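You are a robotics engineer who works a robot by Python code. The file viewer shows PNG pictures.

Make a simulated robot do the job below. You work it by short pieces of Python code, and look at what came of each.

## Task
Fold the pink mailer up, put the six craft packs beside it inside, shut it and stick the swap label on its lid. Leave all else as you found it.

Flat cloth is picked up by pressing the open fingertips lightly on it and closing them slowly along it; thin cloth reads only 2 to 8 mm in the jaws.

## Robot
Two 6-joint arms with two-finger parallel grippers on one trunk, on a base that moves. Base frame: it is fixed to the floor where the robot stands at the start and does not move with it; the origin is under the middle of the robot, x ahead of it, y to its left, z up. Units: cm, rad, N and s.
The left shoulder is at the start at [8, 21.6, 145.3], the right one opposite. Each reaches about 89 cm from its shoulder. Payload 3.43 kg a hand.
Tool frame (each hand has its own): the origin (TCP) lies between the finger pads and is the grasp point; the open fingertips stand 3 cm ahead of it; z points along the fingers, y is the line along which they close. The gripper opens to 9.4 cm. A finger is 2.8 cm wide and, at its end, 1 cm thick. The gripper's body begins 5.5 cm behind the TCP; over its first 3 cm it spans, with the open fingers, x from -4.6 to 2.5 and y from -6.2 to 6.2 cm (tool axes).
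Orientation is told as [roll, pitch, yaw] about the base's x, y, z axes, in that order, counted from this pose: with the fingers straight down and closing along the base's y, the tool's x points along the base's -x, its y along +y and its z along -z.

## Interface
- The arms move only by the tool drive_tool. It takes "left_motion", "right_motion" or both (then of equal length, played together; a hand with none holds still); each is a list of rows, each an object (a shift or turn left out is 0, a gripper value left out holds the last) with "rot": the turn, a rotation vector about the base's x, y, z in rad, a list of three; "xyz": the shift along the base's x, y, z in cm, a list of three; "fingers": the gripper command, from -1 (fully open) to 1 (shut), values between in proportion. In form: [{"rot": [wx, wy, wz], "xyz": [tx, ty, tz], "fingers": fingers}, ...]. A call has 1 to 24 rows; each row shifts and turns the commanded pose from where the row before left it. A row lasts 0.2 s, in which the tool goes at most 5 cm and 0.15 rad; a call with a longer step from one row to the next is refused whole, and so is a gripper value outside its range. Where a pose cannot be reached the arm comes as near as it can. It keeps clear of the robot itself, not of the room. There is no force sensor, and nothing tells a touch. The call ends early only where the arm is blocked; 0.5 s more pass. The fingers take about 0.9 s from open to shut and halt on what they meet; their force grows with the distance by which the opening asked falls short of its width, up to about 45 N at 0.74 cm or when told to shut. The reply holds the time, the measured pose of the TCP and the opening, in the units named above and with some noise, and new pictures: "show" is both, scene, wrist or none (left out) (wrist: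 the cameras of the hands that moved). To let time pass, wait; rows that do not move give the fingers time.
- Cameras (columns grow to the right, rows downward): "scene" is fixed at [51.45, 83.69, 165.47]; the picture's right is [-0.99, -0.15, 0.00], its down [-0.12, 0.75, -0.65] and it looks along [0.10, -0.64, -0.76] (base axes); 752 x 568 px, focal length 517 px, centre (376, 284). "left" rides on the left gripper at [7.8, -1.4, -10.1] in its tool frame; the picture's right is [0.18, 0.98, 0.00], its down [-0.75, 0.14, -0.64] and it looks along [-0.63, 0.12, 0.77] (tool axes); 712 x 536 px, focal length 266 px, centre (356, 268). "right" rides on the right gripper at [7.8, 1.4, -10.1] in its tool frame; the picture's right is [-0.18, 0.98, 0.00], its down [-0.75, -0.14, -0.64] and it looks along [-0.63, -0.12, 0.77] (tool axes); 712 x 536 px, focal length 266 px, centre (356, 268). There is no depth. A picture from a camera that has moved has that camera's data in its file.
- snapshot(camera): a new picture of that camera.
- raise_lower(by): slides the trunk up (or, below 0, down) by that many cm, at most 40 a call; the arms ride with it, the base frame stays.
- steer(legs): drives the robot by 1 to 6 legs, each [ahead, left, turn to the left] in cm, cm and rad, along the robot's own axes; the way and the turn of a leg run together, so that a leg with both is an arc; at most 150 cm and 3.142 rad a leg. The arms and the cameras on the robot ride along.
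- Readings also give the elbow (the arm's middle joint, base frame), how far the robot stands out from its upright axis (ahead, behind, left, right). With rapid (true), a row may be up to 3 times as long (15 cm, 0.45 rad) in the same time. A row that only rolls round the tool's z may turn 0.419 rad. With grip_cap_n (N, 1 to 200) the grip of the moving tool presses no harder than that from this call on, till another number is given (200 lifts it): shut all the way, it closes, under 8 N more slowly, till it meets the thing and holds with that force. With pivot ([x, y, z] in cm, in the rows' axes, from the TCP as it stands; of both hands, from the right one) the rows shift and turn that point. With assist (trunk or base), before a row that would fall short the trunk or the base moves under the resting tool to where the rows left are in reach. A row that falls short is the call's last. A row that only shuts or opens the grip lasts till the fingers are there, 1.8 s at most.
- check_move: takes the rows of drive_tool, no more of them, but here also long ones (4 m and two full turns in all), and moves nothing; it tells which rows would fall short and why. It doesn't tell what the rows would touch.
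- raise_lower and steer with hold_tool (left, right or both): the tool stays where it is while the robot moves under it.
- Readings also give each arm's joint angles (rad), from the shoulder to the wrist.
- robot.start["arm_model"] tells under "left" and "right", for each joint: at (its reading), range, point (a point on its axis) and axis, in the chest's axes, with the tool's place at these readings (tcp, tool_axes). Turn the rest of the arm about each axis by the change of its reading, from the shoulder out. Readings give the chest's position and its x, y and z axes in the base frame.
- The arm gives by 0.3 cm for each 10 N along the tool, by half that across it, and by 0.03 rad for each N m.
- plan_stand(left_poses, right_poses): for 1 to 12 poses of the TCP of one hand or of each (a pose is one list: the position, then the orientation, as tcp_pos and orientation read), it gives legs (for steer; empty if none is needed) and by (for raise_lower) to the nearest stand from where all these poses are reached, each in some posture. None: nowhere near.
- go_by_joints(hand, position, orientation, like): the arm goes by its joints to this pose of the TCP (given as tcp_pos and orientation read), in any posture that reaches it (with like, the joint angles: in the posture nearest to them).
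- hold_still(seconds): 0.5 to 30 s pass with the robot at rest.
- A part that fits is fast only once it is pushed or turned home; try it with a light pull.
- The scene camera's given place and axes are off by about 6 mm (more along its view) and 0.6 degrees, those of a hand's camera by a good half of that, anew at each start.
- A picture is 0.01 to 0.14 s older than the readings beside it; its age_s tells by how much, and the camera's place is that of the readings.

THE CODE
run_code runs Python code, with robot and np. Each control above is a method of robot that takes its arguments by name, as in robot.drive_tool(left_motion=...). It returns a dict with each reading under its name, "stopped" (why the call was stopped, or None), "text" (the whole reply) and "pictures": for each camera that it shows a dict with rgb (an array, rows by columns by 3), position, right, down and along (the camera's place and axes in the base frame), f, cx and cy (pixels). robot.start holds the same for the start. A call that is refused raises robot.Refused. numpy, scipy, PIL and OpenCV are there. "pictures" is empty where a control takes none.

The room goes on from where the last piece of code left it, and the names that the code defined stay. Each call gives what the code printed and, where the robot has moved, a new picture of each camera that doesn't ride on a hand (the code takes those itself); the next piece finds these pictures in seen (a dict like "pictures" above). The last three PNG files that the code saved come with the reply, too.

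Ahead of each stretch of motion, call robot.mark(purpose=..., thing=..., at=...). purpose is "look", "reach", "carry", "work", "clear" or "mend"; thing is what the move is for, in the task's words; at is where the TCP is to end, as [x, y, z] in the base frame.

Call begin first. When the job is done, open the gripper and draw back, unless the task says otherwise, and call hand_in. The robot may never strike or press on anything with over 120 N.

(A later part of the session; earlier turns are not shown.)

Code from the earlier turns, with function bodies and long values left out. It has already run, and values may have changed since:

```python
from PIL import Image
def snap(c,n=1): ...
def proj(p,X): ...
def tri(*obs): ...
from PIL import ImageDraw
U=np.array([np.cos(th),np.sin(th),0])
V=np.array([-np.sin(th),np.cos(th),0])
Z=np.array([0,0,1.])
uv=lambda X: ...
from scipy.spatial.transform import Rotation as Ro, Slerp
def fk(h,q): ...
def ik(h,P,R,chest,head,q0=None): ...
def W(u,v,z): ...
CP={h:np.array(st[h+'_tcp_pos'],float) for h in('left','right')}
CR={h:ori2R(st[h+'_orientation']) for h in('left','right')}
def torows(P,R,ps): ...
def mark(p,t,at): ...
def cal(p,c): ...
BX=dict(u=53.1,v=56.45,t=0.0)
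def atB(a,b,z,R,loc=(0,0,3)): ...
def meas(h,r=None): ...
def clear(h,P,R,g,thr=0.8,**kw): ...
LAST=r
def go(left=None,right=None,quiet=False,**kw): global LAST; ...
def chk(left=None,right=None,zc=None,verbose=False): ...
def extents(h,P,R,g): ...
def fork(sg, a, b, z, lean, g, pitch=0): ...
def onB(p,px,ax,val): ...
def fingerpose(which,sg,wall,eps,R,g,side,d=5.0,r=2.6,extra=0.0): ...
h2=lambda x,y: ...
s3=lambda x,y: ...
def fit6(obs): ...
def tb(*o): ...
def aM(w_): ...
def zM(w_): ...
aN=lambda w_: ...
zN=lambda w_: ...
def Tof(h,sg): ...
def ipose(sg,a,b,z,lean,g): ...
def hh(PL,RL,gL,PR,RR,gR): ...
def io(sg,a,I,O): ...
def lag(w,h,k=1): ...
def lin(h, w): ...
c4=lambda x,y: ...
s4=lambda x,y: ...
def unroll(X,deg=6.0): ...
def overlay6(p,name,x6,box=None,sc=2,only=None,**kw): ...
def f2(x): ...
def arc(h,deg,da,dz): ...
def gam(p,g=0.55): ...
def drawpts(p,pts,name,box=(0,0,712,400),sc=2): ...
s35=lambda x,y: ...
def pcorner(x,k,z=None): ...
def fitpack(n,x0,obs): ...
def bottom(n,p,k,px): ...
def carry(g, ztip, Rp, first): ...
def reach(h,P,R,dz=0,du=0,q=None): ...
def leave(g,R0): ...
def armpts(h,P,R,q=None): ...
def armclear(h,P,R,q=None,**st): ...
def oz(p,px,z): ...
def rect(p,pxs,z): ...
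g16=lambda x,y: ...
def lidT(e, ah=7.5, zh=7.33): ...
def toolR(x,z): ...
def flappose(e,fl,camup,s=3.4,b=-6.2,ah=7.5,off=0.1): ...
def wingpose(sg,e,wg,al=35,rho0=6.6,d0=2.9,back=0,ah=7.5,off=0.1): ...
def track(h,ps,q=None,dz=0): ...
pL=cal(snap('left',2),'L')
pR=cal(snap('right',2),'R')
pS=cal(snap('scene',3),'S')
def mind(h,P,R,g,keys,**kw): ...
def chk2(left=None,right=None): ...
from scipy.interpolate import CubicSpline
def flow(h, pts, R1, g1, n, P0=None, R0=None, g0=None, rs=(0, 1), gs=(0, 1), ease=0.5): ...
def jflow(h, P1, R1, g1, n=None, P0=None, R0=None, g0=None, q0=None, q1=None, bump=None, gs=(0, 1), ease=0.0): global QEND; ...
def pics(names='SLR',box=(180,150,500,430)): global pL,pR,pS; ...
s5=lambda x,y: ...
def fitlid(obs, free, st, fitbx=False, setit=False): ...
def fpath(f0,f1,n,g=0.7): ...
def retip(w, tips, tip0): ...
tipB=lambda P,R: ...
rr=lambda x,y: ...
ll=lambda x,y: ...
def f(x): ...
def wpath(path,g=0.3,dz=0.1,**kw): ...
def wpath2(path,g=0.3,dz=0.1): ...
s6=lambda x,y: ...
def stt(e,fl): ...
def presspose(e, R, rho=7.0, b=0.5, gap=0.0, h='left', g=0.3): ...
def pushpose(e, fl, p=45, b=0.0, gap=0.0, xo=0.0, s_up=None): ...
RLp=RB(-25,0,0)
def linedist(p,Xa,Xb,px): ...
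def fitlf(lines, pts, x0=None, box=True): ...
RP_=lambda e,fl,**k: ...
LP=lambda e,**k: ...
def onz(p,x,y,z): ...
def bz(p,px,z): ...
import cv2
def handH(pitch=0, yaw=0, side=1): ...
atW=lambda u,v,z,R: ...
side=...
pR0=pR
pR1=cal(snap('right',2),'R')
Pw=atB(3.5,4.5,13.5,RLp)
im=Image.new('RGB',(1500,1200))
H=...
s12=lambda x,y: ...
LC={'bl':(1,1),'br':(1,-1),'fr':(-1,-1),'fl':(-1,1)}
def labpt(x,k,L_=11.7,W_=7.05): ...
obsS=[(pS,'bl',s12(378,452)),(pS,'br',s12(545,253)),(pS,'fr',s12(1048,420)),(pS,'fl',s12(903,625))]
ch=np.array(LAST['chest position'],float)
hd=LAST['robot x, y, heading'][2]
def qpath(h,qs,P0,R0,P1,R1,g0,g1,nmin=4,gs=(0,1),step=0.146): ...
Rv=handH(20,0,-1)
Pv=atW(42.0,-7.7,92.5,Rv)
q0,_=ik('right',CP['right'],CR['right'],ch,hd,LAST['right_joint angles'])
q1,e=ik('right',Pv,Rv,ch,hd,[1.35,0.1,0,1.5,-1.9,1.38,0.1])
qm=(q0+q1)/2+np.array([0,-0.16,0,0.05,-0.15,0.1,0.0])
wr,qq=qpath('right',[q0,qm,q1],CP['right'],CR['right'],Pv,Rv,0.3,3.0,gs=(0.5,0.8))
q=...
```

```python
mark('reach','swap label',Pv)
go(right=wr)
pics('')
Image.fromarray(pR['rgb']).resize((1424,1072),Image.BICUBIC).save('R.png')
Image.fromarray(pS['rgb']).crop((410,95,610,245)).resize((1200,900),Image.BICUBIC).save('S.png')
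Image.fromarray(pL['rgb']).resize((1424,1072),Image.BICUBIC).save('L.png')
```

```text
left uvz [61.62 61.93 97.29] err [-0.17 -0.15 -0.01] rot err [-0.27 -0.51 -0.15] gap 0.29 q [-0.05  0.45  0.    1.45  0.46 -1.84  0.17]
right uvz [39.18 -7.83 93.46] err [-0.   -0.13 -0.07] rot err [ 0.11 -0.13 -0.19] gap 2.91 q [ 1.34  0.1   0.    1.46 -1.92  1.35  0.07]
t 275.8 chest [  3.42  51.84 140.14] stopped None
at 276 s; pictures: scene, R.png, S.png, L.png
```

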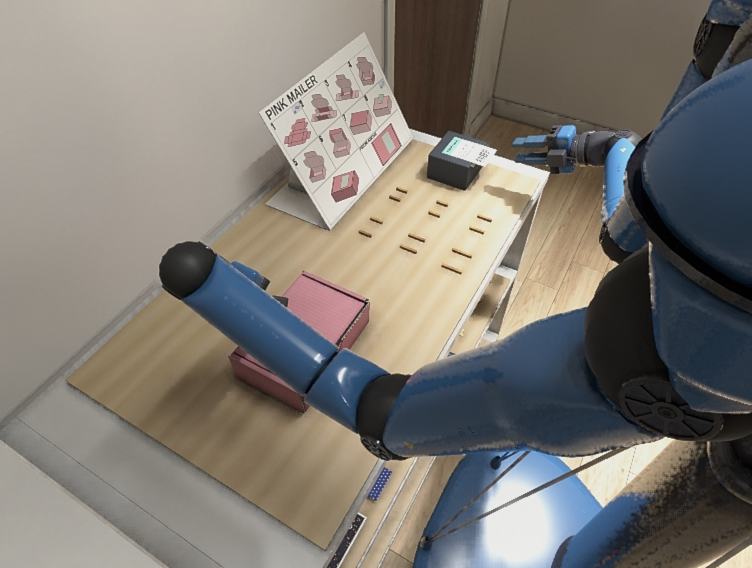

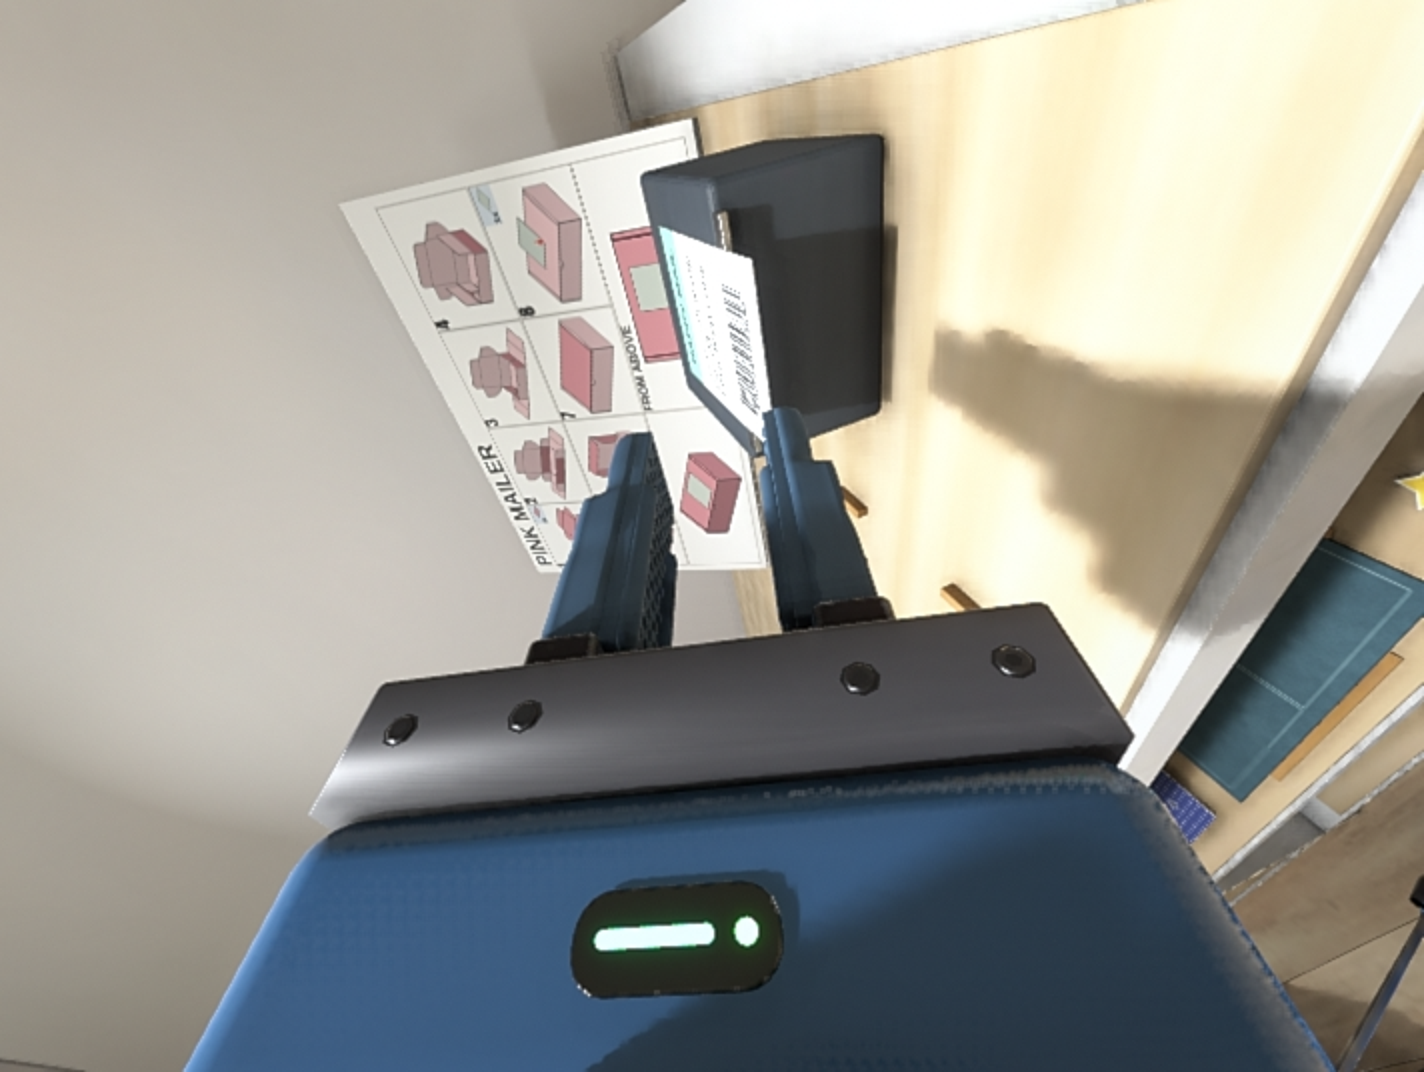

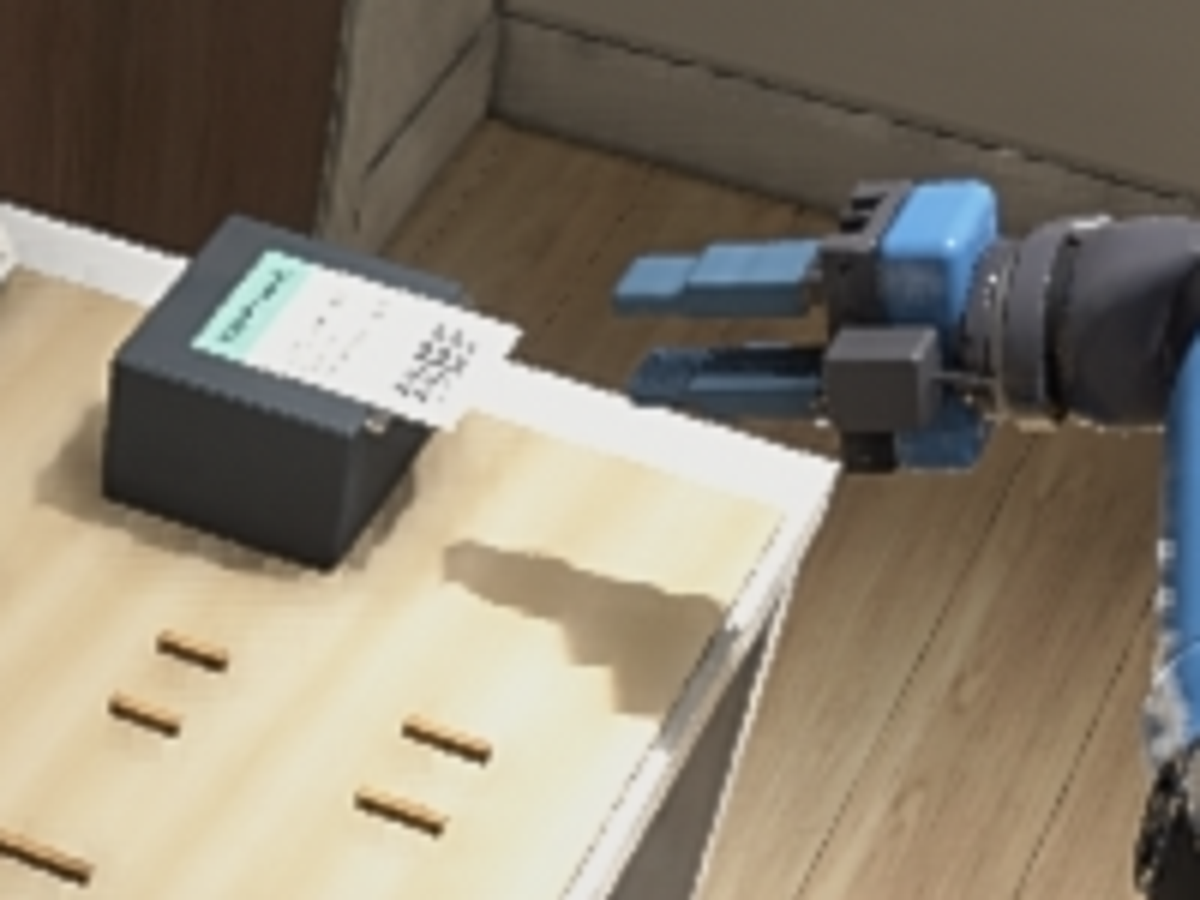

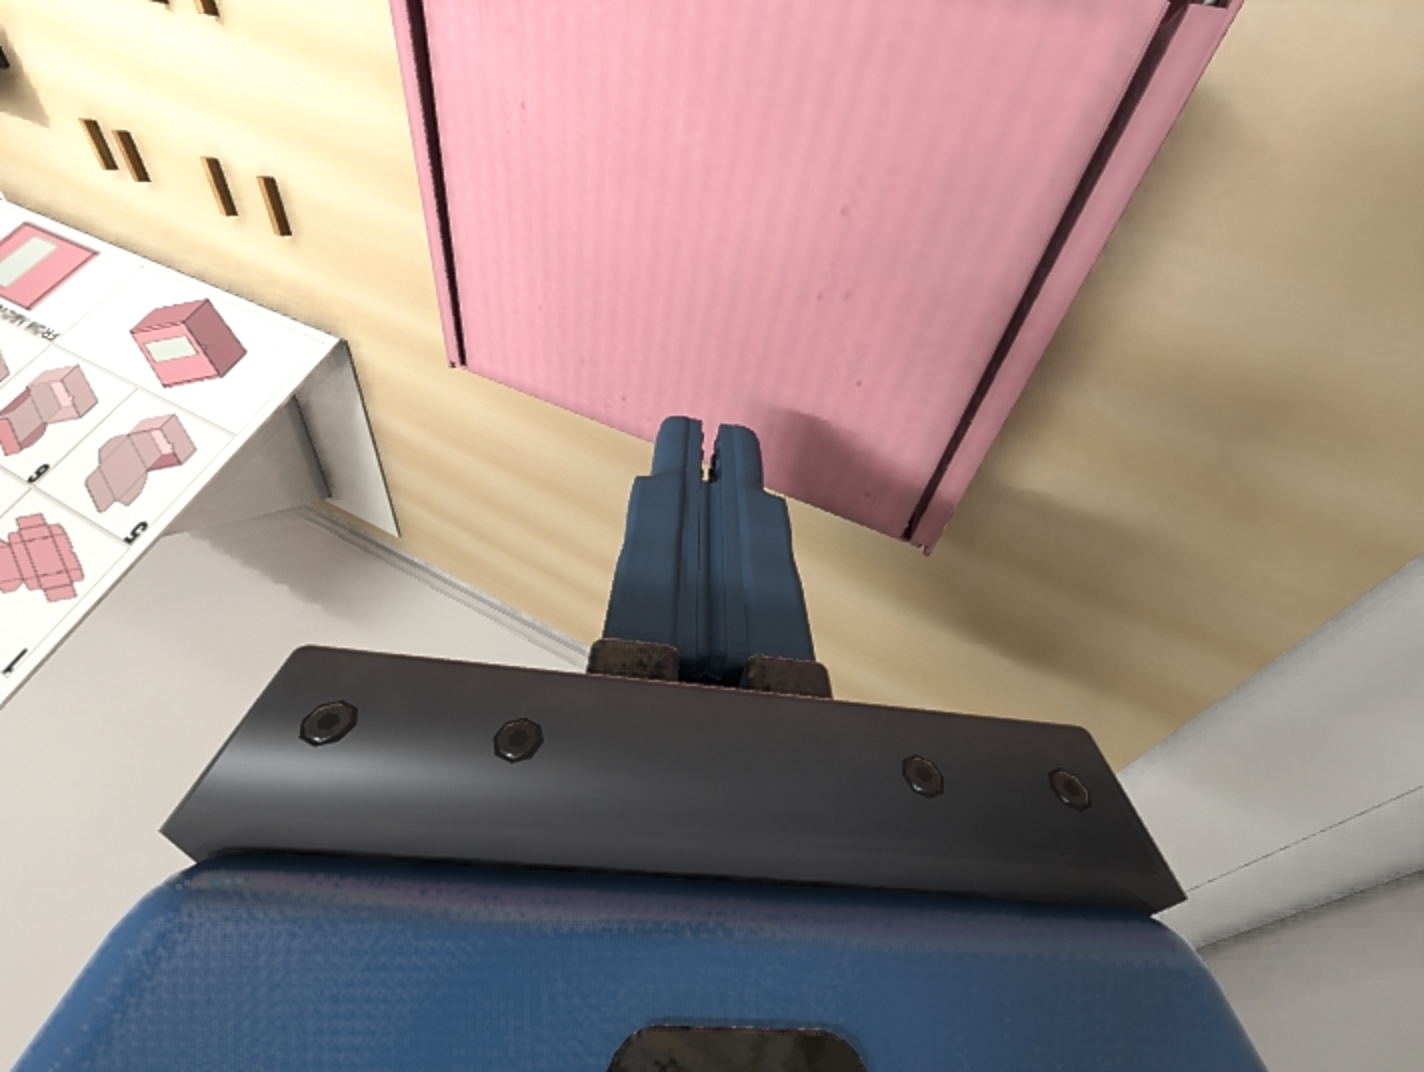

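```python
pRv=pR
Image.fromarray(pR['rgb']).crop((300,55,460,245)).resize((1120,1330),Image.BICUBIC).save('R.png')
def tu(*o):
    X,res=tri(*[(p,*a) for p,a in o]);return uv(X).round(2),np.round(res,1).tolist()
for k,a,b in (('fr',h2(751,258),s12(1045,420)),('br',h2(660,227),s12(545,255)),('bl',h2(691,372),s12(380,450)),('fl',h2(765,444),s12(903,622))): print(k,tu((pR,a),(pS,b)))
print('disp foot front',oz(pR,h2(884,135),80.93).round(2),oz(pR,h2(880,412),80.93).round(2))
print('disp top fr',tu((pR,h2(714,181)),(pS,s12(930,335))),'br',tu((pR,h2(643,175)),(pS,s12(465,188))))
```

```text
fr (array([ 47.28, -11.69,  88.41]), [[1.4, 0.5], [-0.0, -0.4]])
br (array([ 58.57, -11.63,  88.56]), [[-0.0, -0.0], [-0.0, 0.0]])
bl (array([58.78, -3.94, 88.46]), [[0.9, 0.3], [-0.0, -0.4]])
fl (array([47.5 , -4.31, 88.45]), [[4.7, 1.7], [-0.4, -1.7]])
disp foot front [ 51.05 -13.7   80.93] [51.04 -1.88 80.93]
disp top fr (array([ 50.59, -13.71,  88.13]), [[1.1, 0.4], [-0.0, -0.3]]) br (array([ 61.33, -13.66,  88.17]), [[0.1, 0.0], [0.0, -0.1]])
at 276 s; pictures: R.png
```

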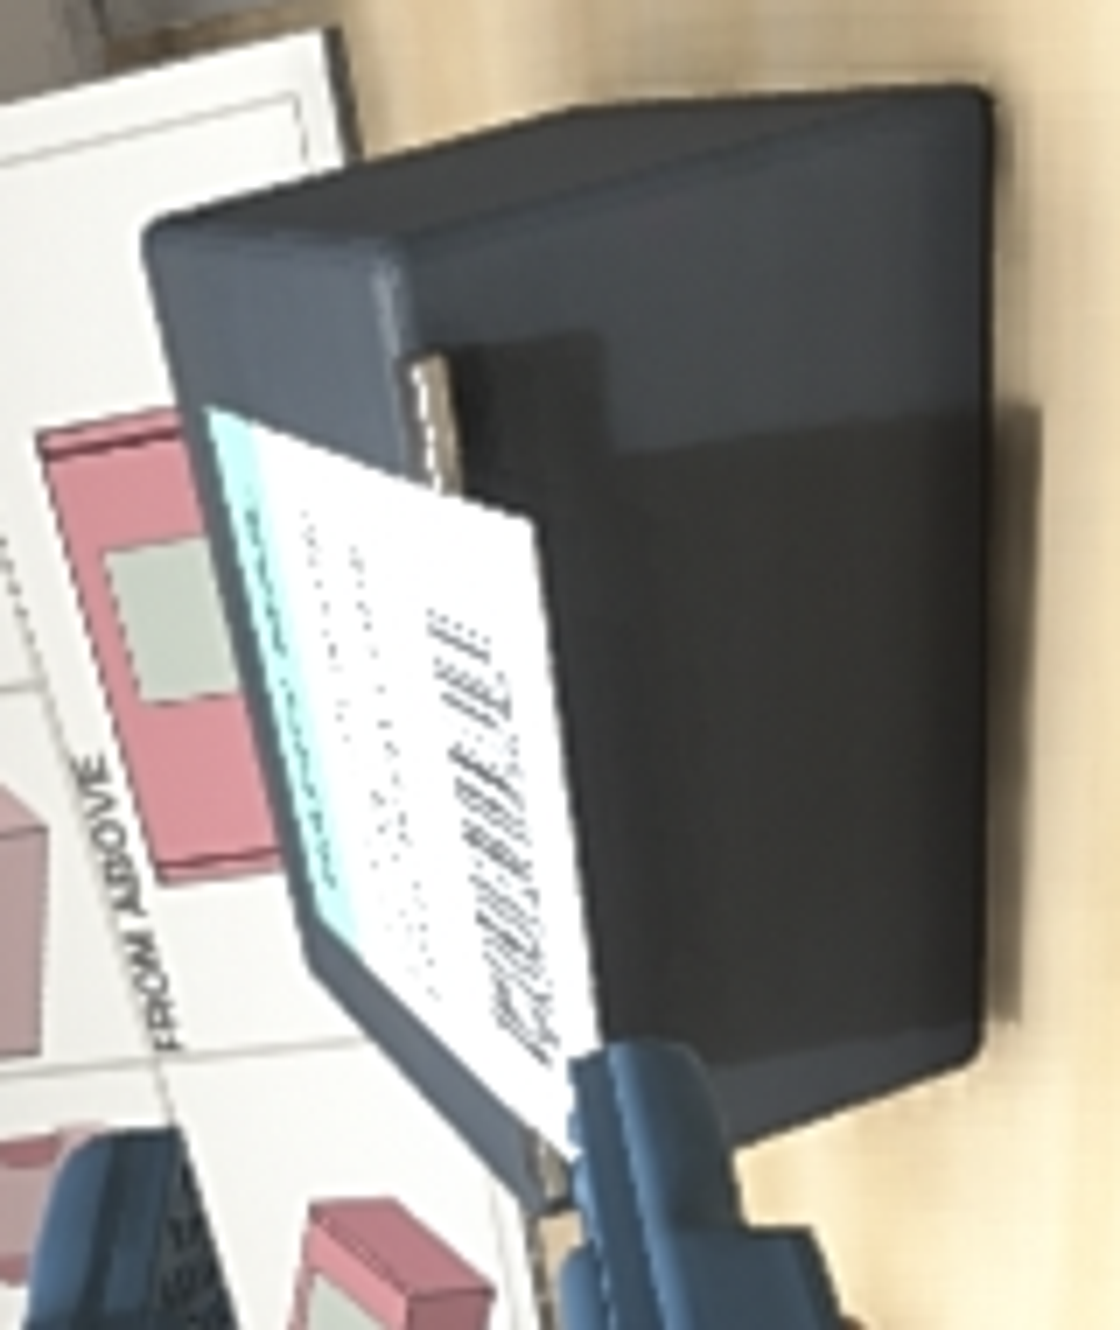

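```python
Rl=handH(0,0,-1);Pq=atW(46.0,-7.75,88.55,Rl)
w=flow('right',[atW(43.8,-7.75,89.6,handH(8,0,-1)),Pq],Rl,2.6,5,rs=(0,0.8))
if chk(right=w):
    mark('reach','swap label',Pq)
    go(right=w)
pics('')
Image.fromarray(pR['rgb']).crop((270,40,470,330)).resize((1000,1450),Image.BICUBIC).save('R.png')
Image.fromarray(pS['rgb']).crop((410,95,610,245)).resize((1200,900),Image.BICUBIC).save('S.png')
P,R=meas('right');print(uv(P+3*R[:,2]).round(2))
```

```text
right 5 rows; max err 0.0 at 2 qmin [ 1.28  0.11  0.    0.85 -1.82  1.32 -0.48] qmax [ 1.35  0.26  0.    1.37 -1.44  1.34 -0.04] maxstep 0.18
every row is in reach
left uvz [61.59 61.92 97.31] err [-0.2  -0.16  0.01] rot err [-0.27 -0.63 -0.15] gap 0.29 q [-0.05  0.45  0.    1.45  0.46 -1.84  0.17]
right uvz [43.31 -7.81 88.35] err [ 0.31 -0.06 -0.2 ] rot err [ 0.11  0.16 -0.02] gap 2.62 q [ 1.27  0.27  0.    0.83 -1.43  1.31 -0.49]
t 277.4 chest [  3.37  51.82 140.14] stopped None
[46.3  -7.81 88.34]
at 277 s; pictures: scene, R.png, S.png
```

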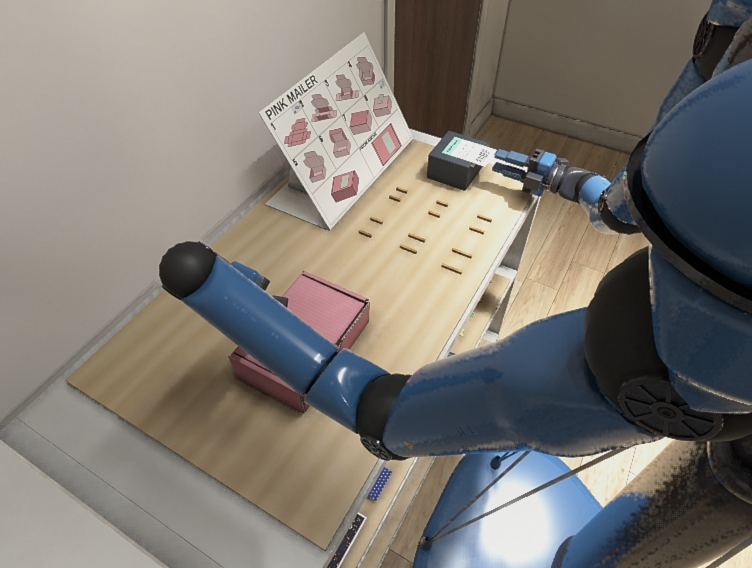

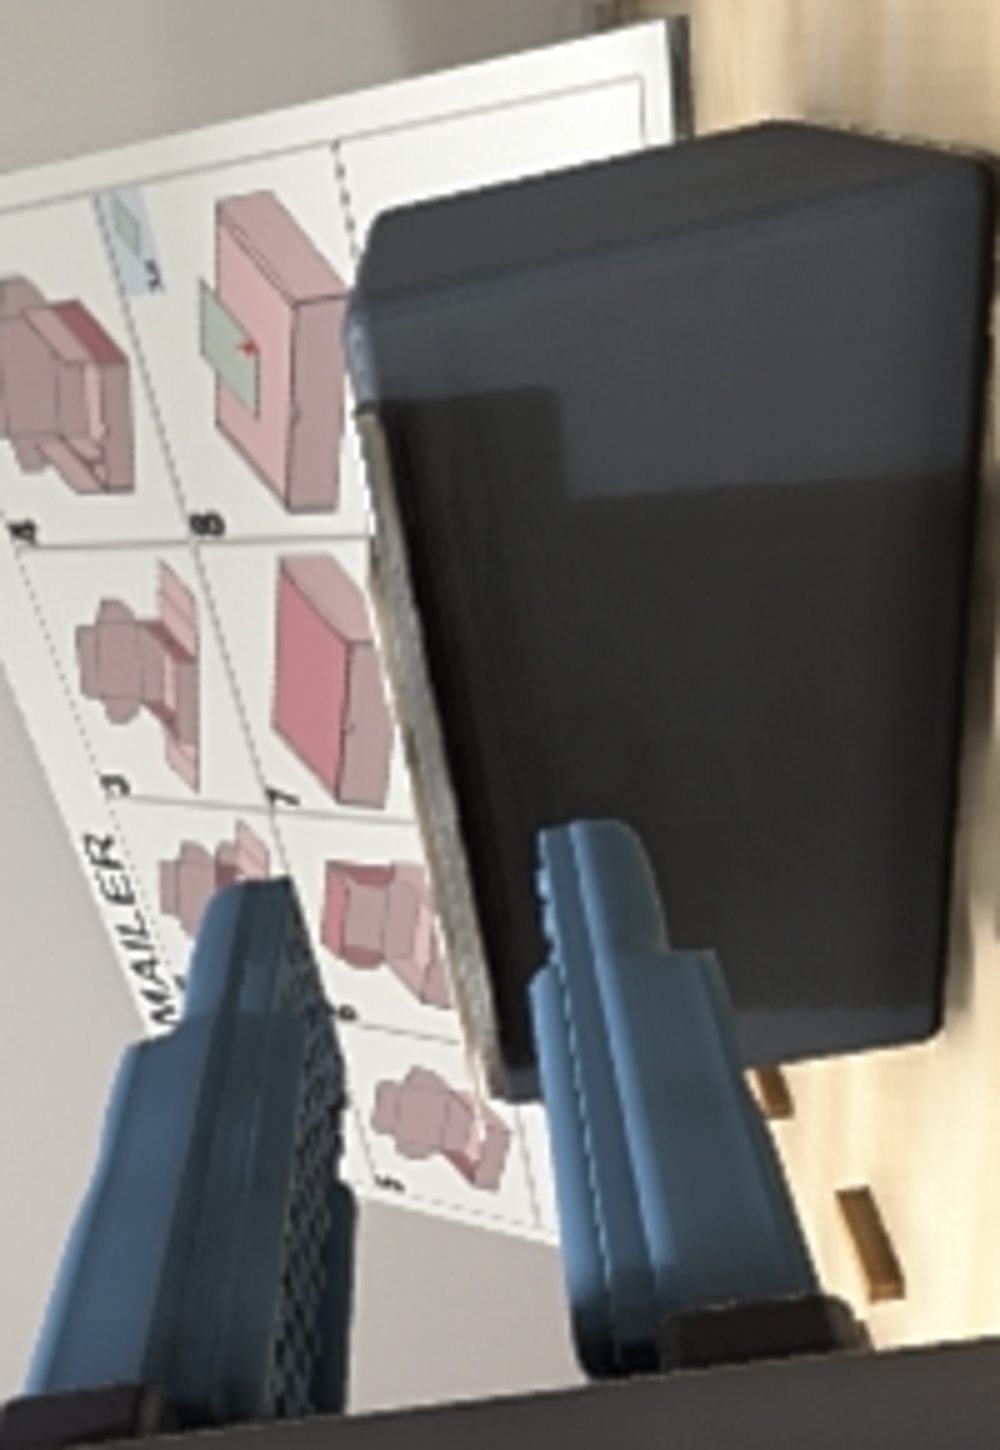

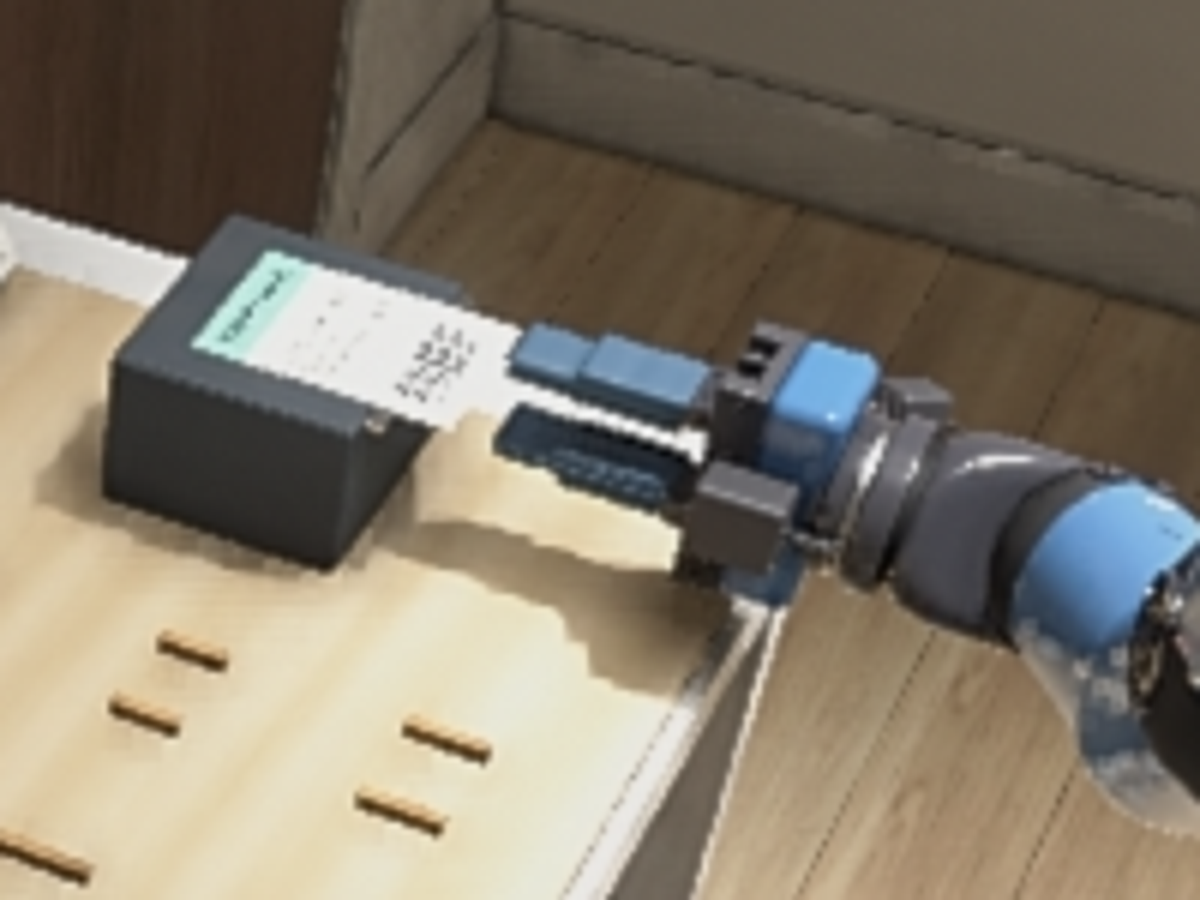

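```python
c5=lambda x,y:(270+x/5,40+y/5);c7=lambda x,y:(300+x/7,55+y/7)
print('bar top front',tu((pR,c5(360,414)),(pRv,c7(412,362))),'bar bottom front',tu((pR,c5(376,412)),(pRv,c7(443,353))))
print('disp corner',tu((pR,c5(350,310)),(pRv,c7(392,250))))
im=Image.fromarray(pR['rgb']).crop((325,100,385,280)).resize((480,1440),Image.BICUBIC);im0=im.copy();d=ImageDraw.Draw(im)
for z,col in ((88.3,'red'),(88.5,'lime'),(88.7,'blue')):
    q=(proj(pR,np.array([W(47.35,-11.6,z),W(47.35,-4.0,z)]))-[325,100])*8;d.line([tuple(t) for t in q],fill=col)
o=Image.new('RGB',(960,1440));o.paste(im0,(0,0));o.paste(im,(480,0));o.save('R.png')
P,R=meas('right')
for y in(-1.31,1.31): print((proj(pR,P+R@np.array([1.4,y,3]))-[270,40])*5)
```

```text
bar top front (array([ 50.62, -12.69,  88.24]), [[-0.2, -0.9], [0.2, 0.7]]) bar bottom front (array([ 50.23, -12.75,  88.03]), [[-0.2, -0.9], [0.2, 0.7]])
disp corner (array([ 50.98, -13.68,  88.15]), [[-0.1, -0.6], [0.1, 0.5]])
[290.22 866.54]
[525.48 826.34]
at 277 s; pictures: R.png
```

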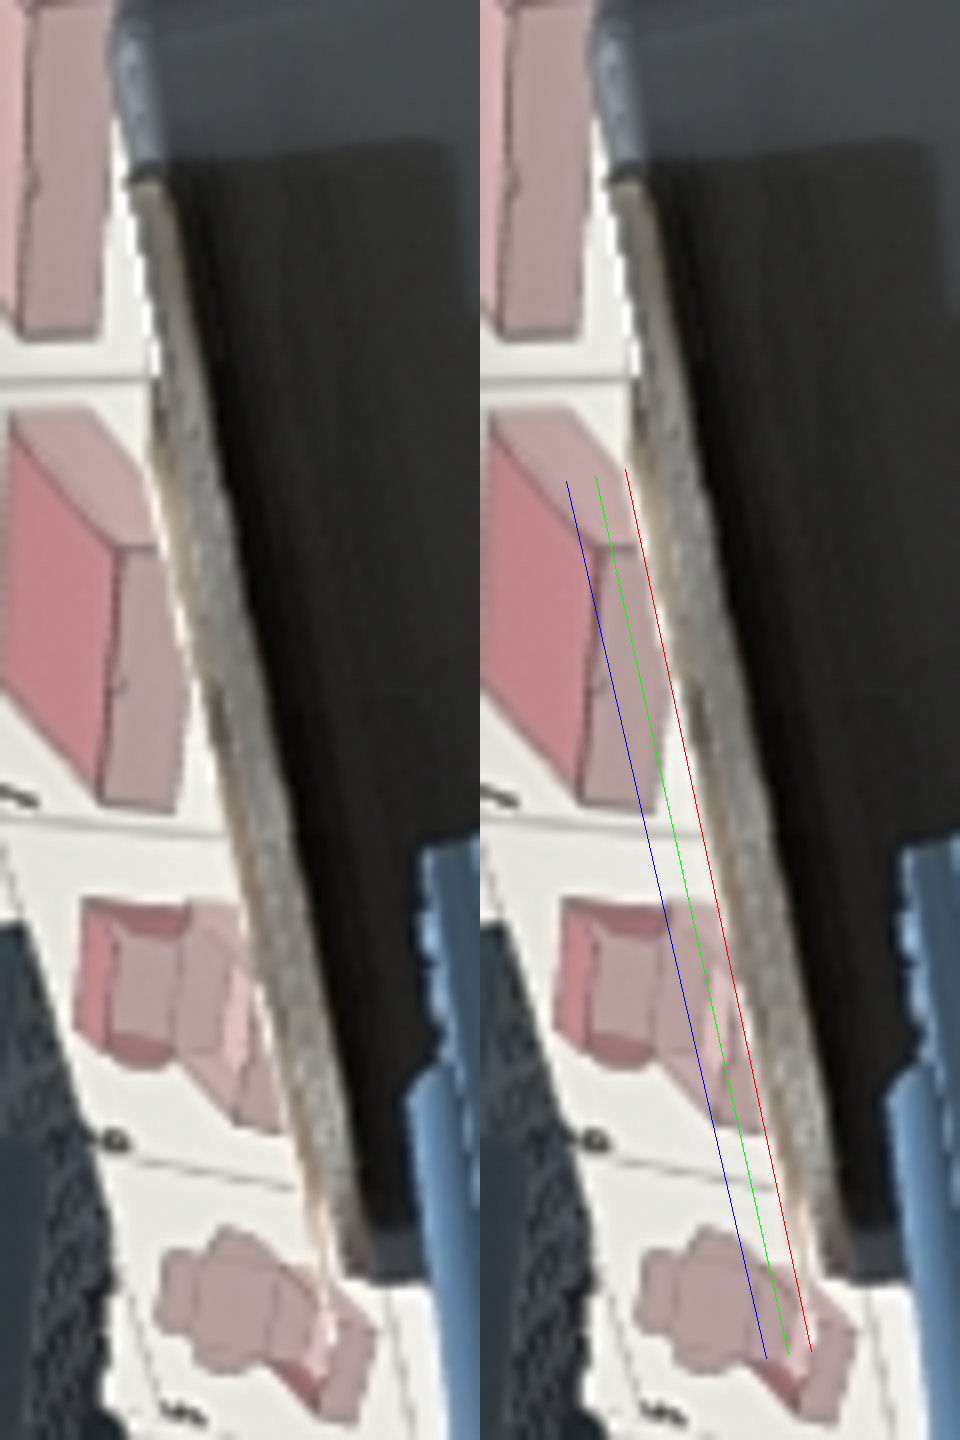

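```python
Pg=atW(49.2,-7.75,88.55,Rl)
w=flow('right',[Pg],Rl,2.0,3,ease=0.6)
if chk(right=w):
    mark('reach','swap label',Pg)
    go(right=w)
pics('')
Image.fromarray(pR['rgb']).crop((290,60,450,330)).resize((800,1350),Image.BICUBIC).save('R.png')
Image.fromarray(pS['rgb']).crop((420,115,560,215)).resize((1260,900),Image.BICUBIC).save('S.png')
P,R=meas('right');print(uv(P+3*R[:,2]).round(2))
```

```text
right 3 rows; max err 0.0 at 0 qmin [ 1.2   0.27  0.    0.79 -1.43  1.25 -0.51] qmax [ 1.26  0.3   0.    0.83 -1.4   1.3  -0.49] maxstep 0.03
every row is in reach
left uvz [61.61 61.89 97.31] err [-0.18 -0.19  0.01] rot err [-0.16 -0.51 -0.15] gap 0.29 q [-0.05  0.45  0.    1.45  0.46 -1.84  0.17]
right uvz [46.43 -7.91 88.42] err [ 0.23 -0.16 -0.13] rot err [ 0.11  0.16 -0.02] gap 2.01 q [ 1.2   0.31  0.    0.76 -1.39  1.25 -0.53]
t 278.5 chest [  3.4   51.8  140.14] stopped None
[49.43 -7.91 88.41]
at 278 s; pictures: scene, R.png, S.png
```

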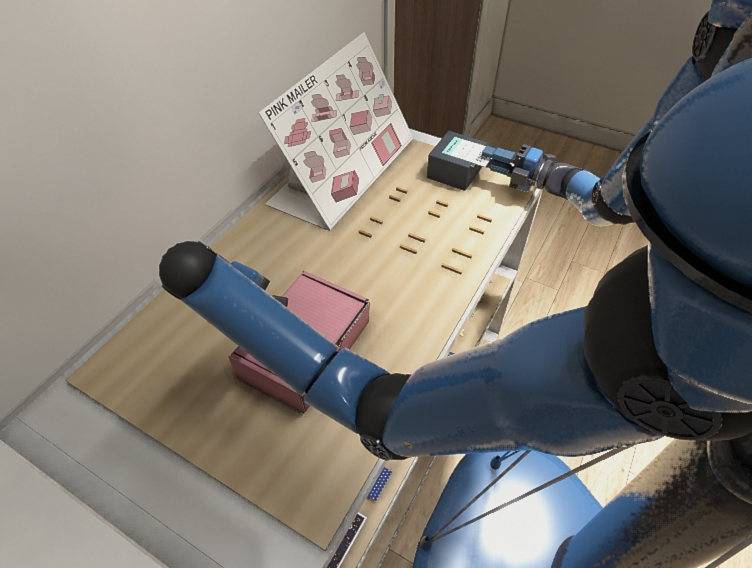

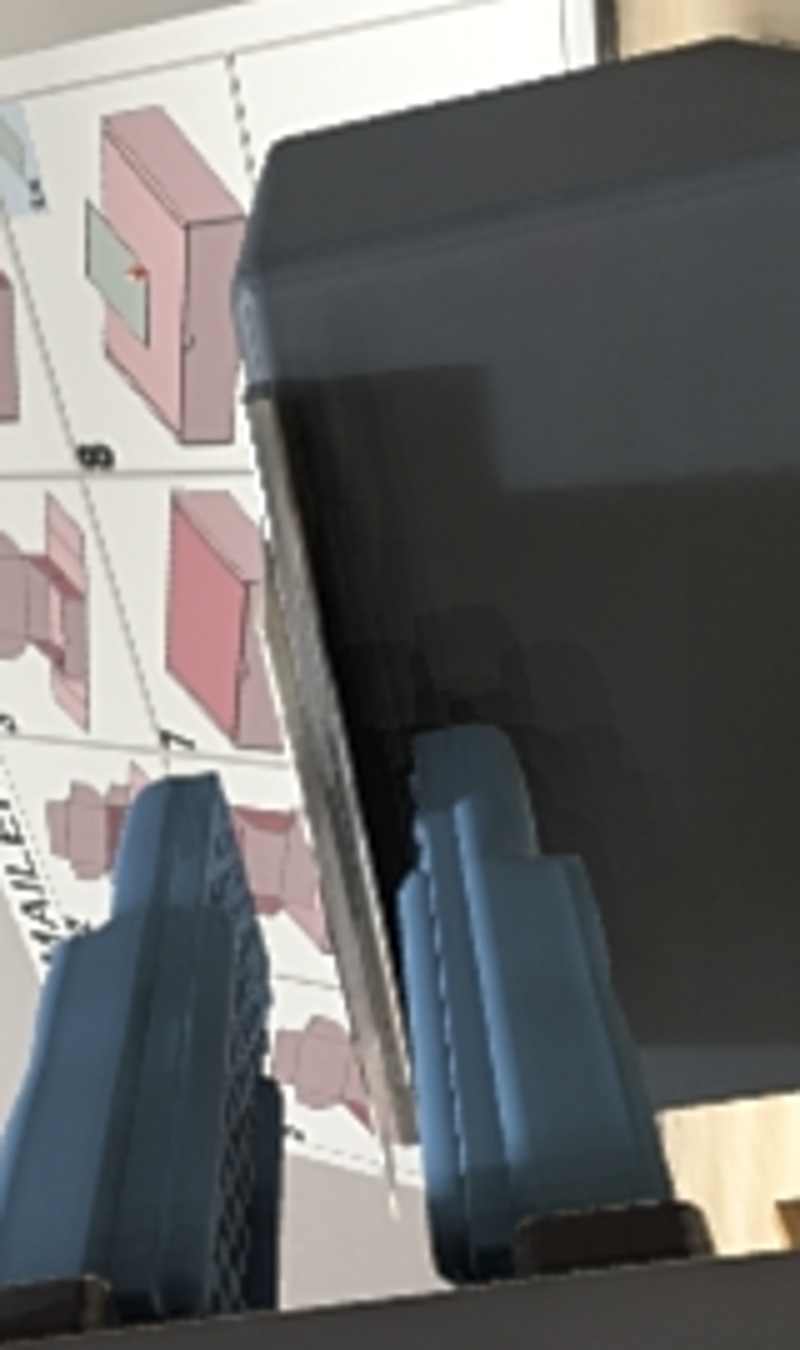

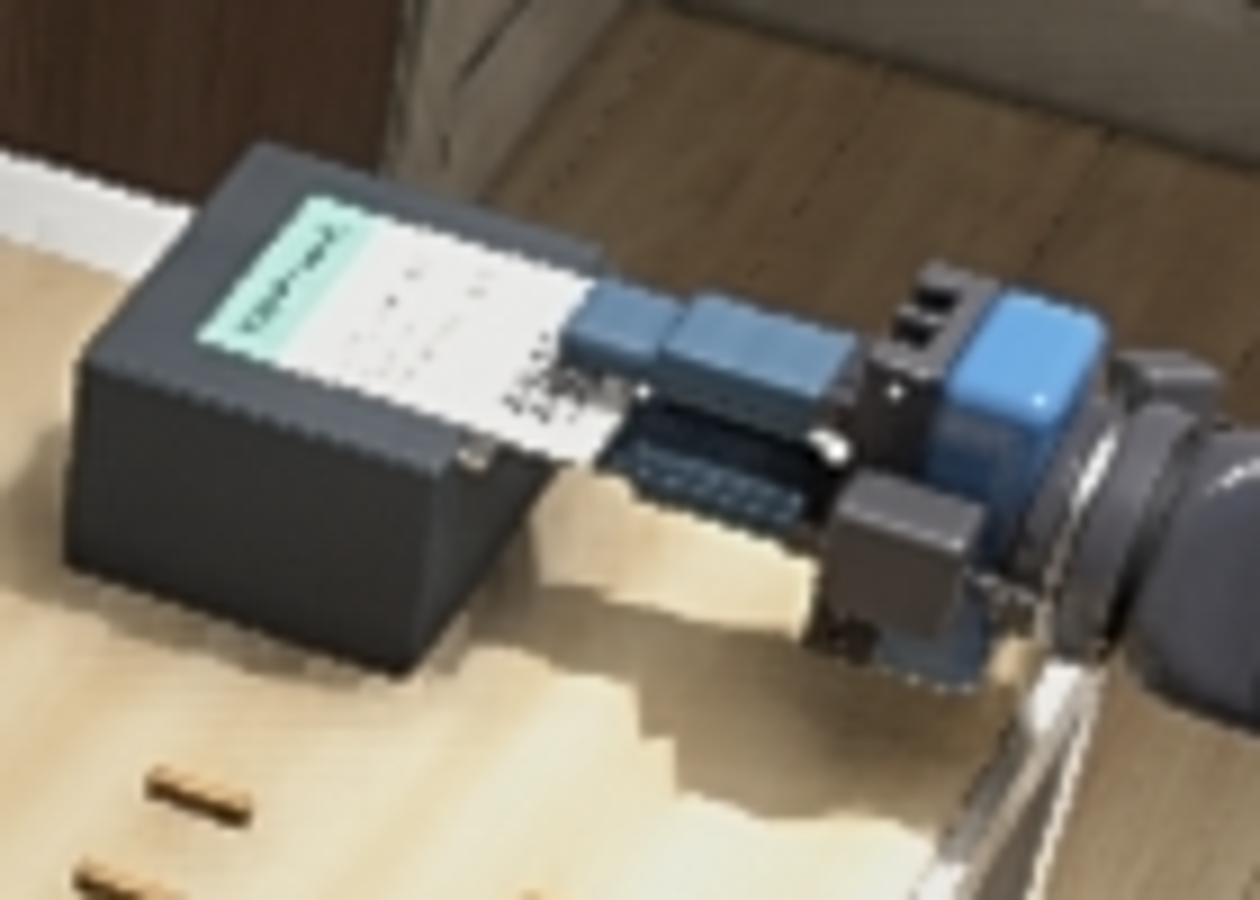

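```python
pR0,pS0=pR,pS
mark('work','swap label',CP['right'])
go(right=[(None,None,0.0,1)])
pics('')
side(pR0,pR,(290,60,450,330),5,'R.png');side(pS0,pS,(420,115,540,205),6.5,'S.png')
GR=meas('right')
```

```text
left uvz [61.59 61.93 97.32] err [-0.21 -0.15  0.02] rot err [-0.27 -0.63 -0.15] gap 0.29 q [-0.05  0.45  0.    1.45  0.46 -1.84  0.17]
right uvz [46.53 -7.87 88.3 ] err [ 0.33 -0.12 -0.25] rot err [-0.    0.05  0.1 ] gap 0.04 q [ 1.2   0.32  0.    0.75 -1.39  1.25 -0.53]
t 279.2 chest [  3.36  51.85 140.14] stopped None
Traceback (most recent call last):
  File "code181", line 5, in <module>
    side(pR0,pR,(290,60,450,330),5,'R.png');side(pS0,pS,(420,115,540,205),6.5,'S.png')
    ~~~~^^^^^^^^^^^^^^^^^^^^^^^^^^^^^^^^^^^
TypeError: 'int' object is not callable
at 279 s; pictures: scene
```

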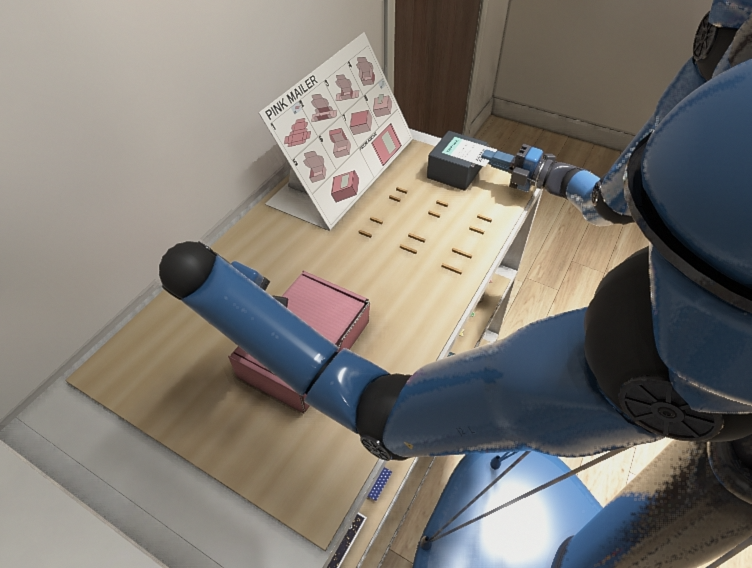

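```python
def pair(a,b,box,sc,name):
    w_,h_=int((box[2]-box[0])*sc),int((box[3]-box[1])*sc);im=Image.new('RGB',(2*w_,h_))
    for i,p in enumerate((a,b)): im.paste(Image.fromarray(p['rgb']).crop(box).resize((w_,h_),Image.BICUBIC),(i*w_,0))
    im.save(name)
pair(pR0,pR,(290,60,450,330),5,'R.png');pair(pS0,pS,(420,115,540,205),6.5,'S.png')
GR=meas('right');print(uv(GR[0]+3*GR[1][:,2]).round(2))
```

```text
[49.53 -7.86 88.3 ]
at 279 s; pictures: R.png, S.png
```

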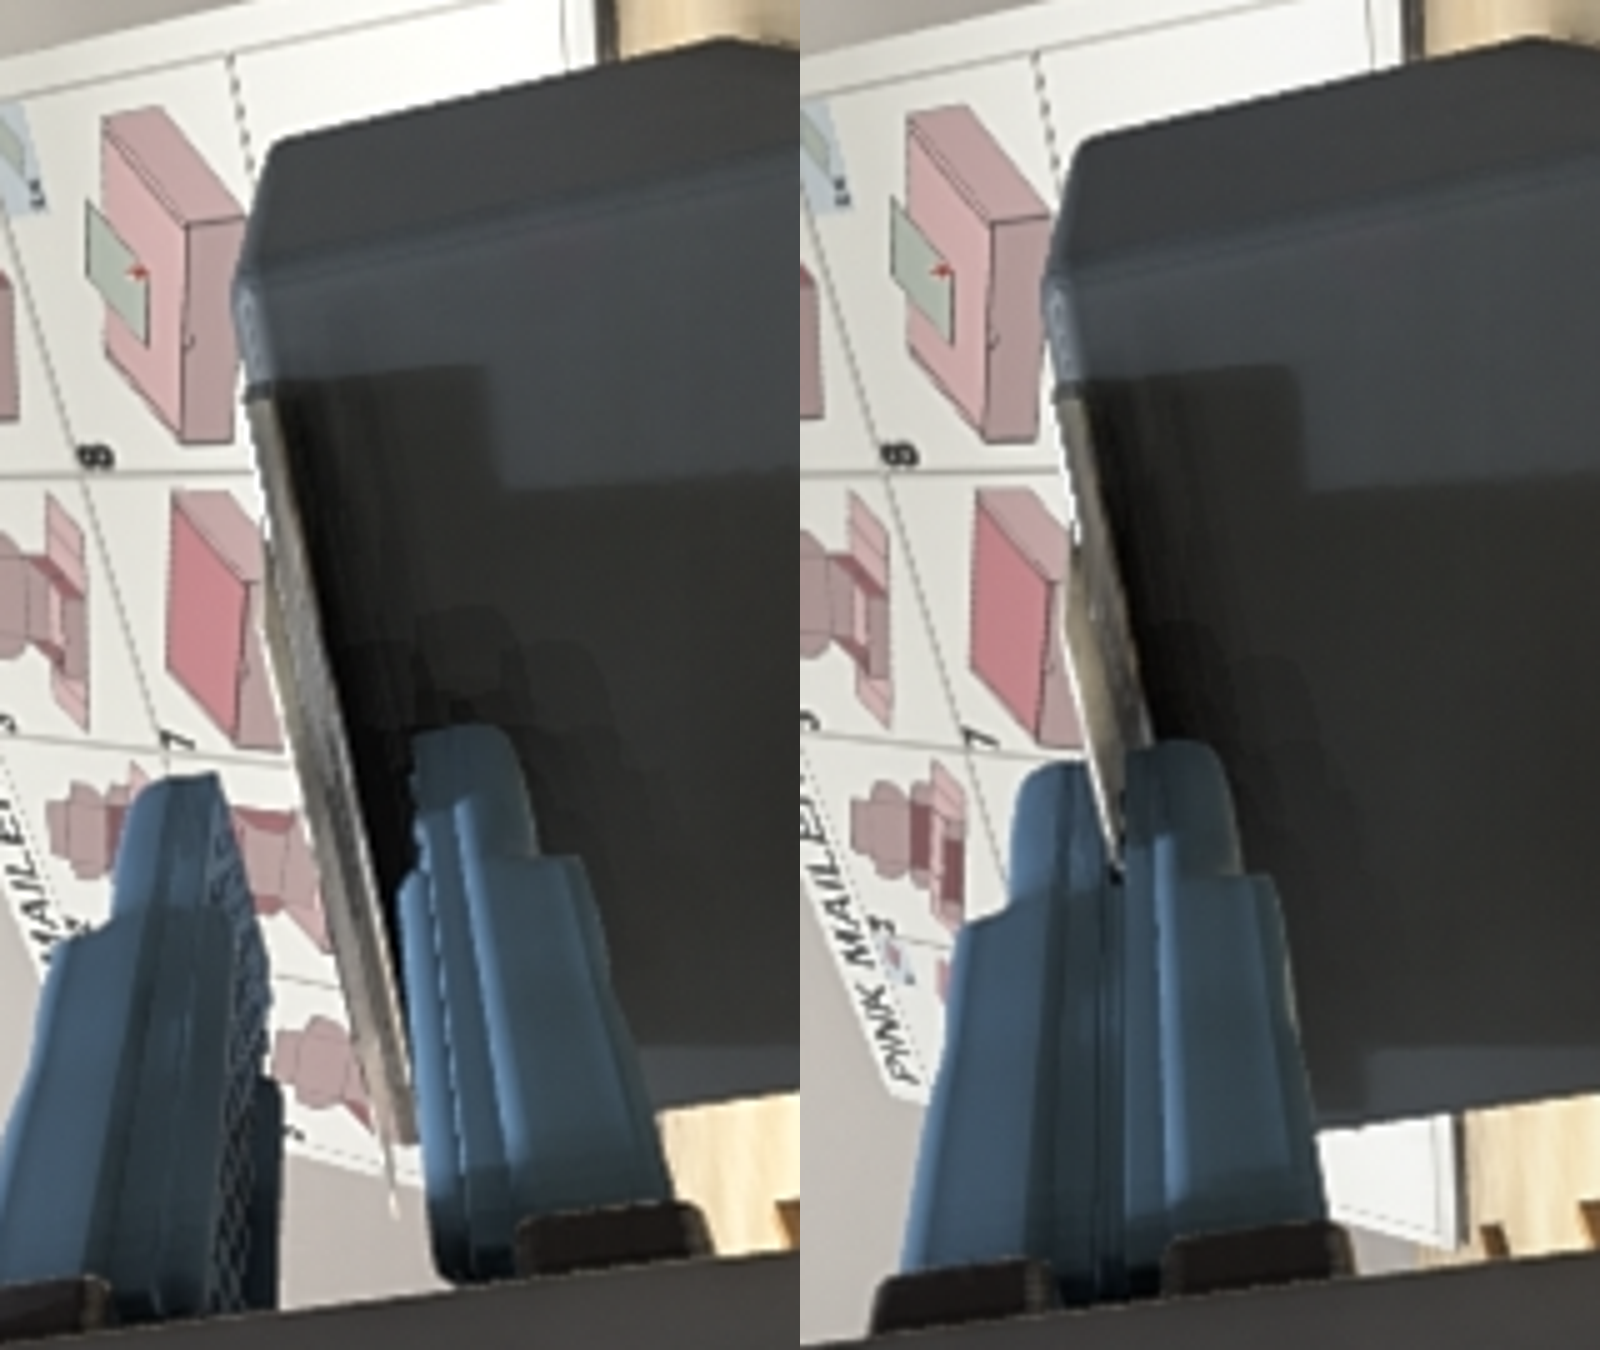

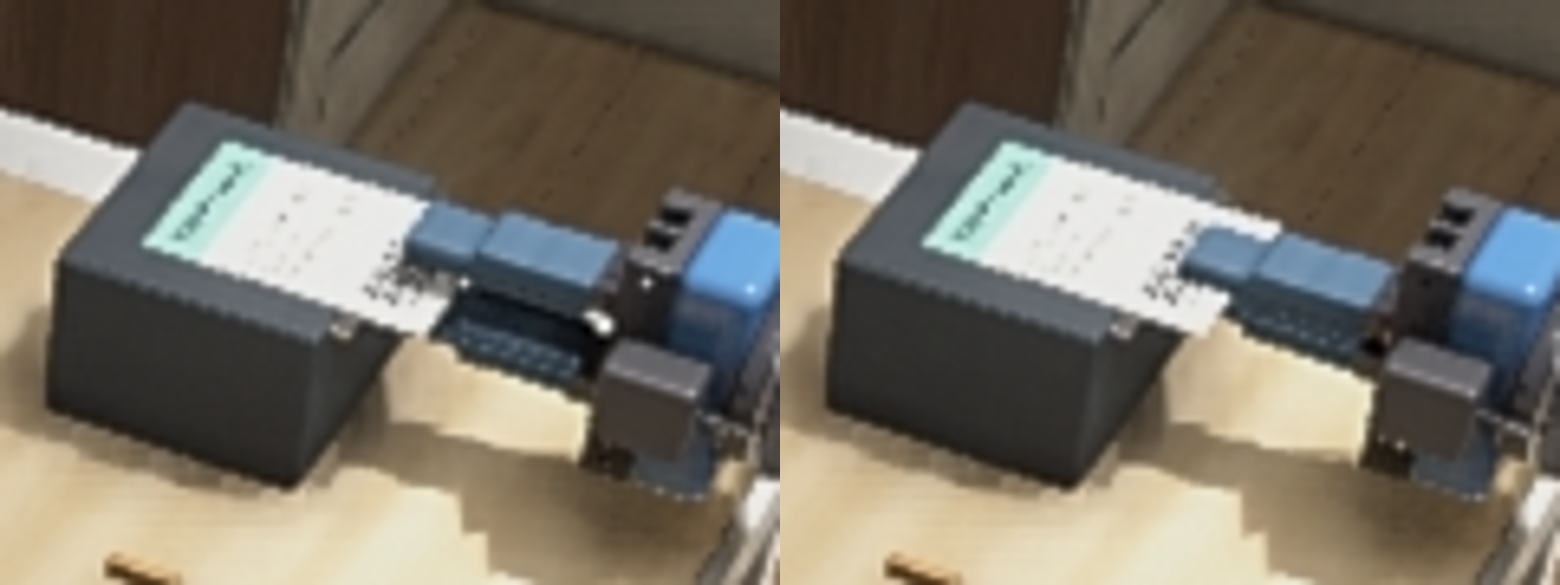

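```python
pR0,pS0=pR,pS
P1=CP['right']+1.6*Z-0.8*U
mark('carry','swap label',P1)
go(right=flow('right',[P1],CR['right'],0.0,4,ease=0.5))
pics('')
pair(pR0,pR,(290,30,450,300),5,'R.png');pair(pS0,pS,(420,115,540,205),6.5,'S.png')
```

```text
left uvz [61.62 61.89 97.3 ] err [-0.17 -0.19  0.  ] rot err [-0.27 -0.51 -0.15] gap 0.29 q [-0.05  0.45  0.    1.45  0.46 -1.84  0.17]
right uvz [45.54 -7.86 90.08] err [ 0.14 -0.11 -0.07] rot err [ 0.11  0.16 -0.02] gap 0.03 q [ 1.21  0.26  0.    0.91 -1.43  1.25 -0.43]
t 280.4 chest [  3.42  51.81 140.14] stopped None
at 280 s; pictures: scene, R.png, S.png
```

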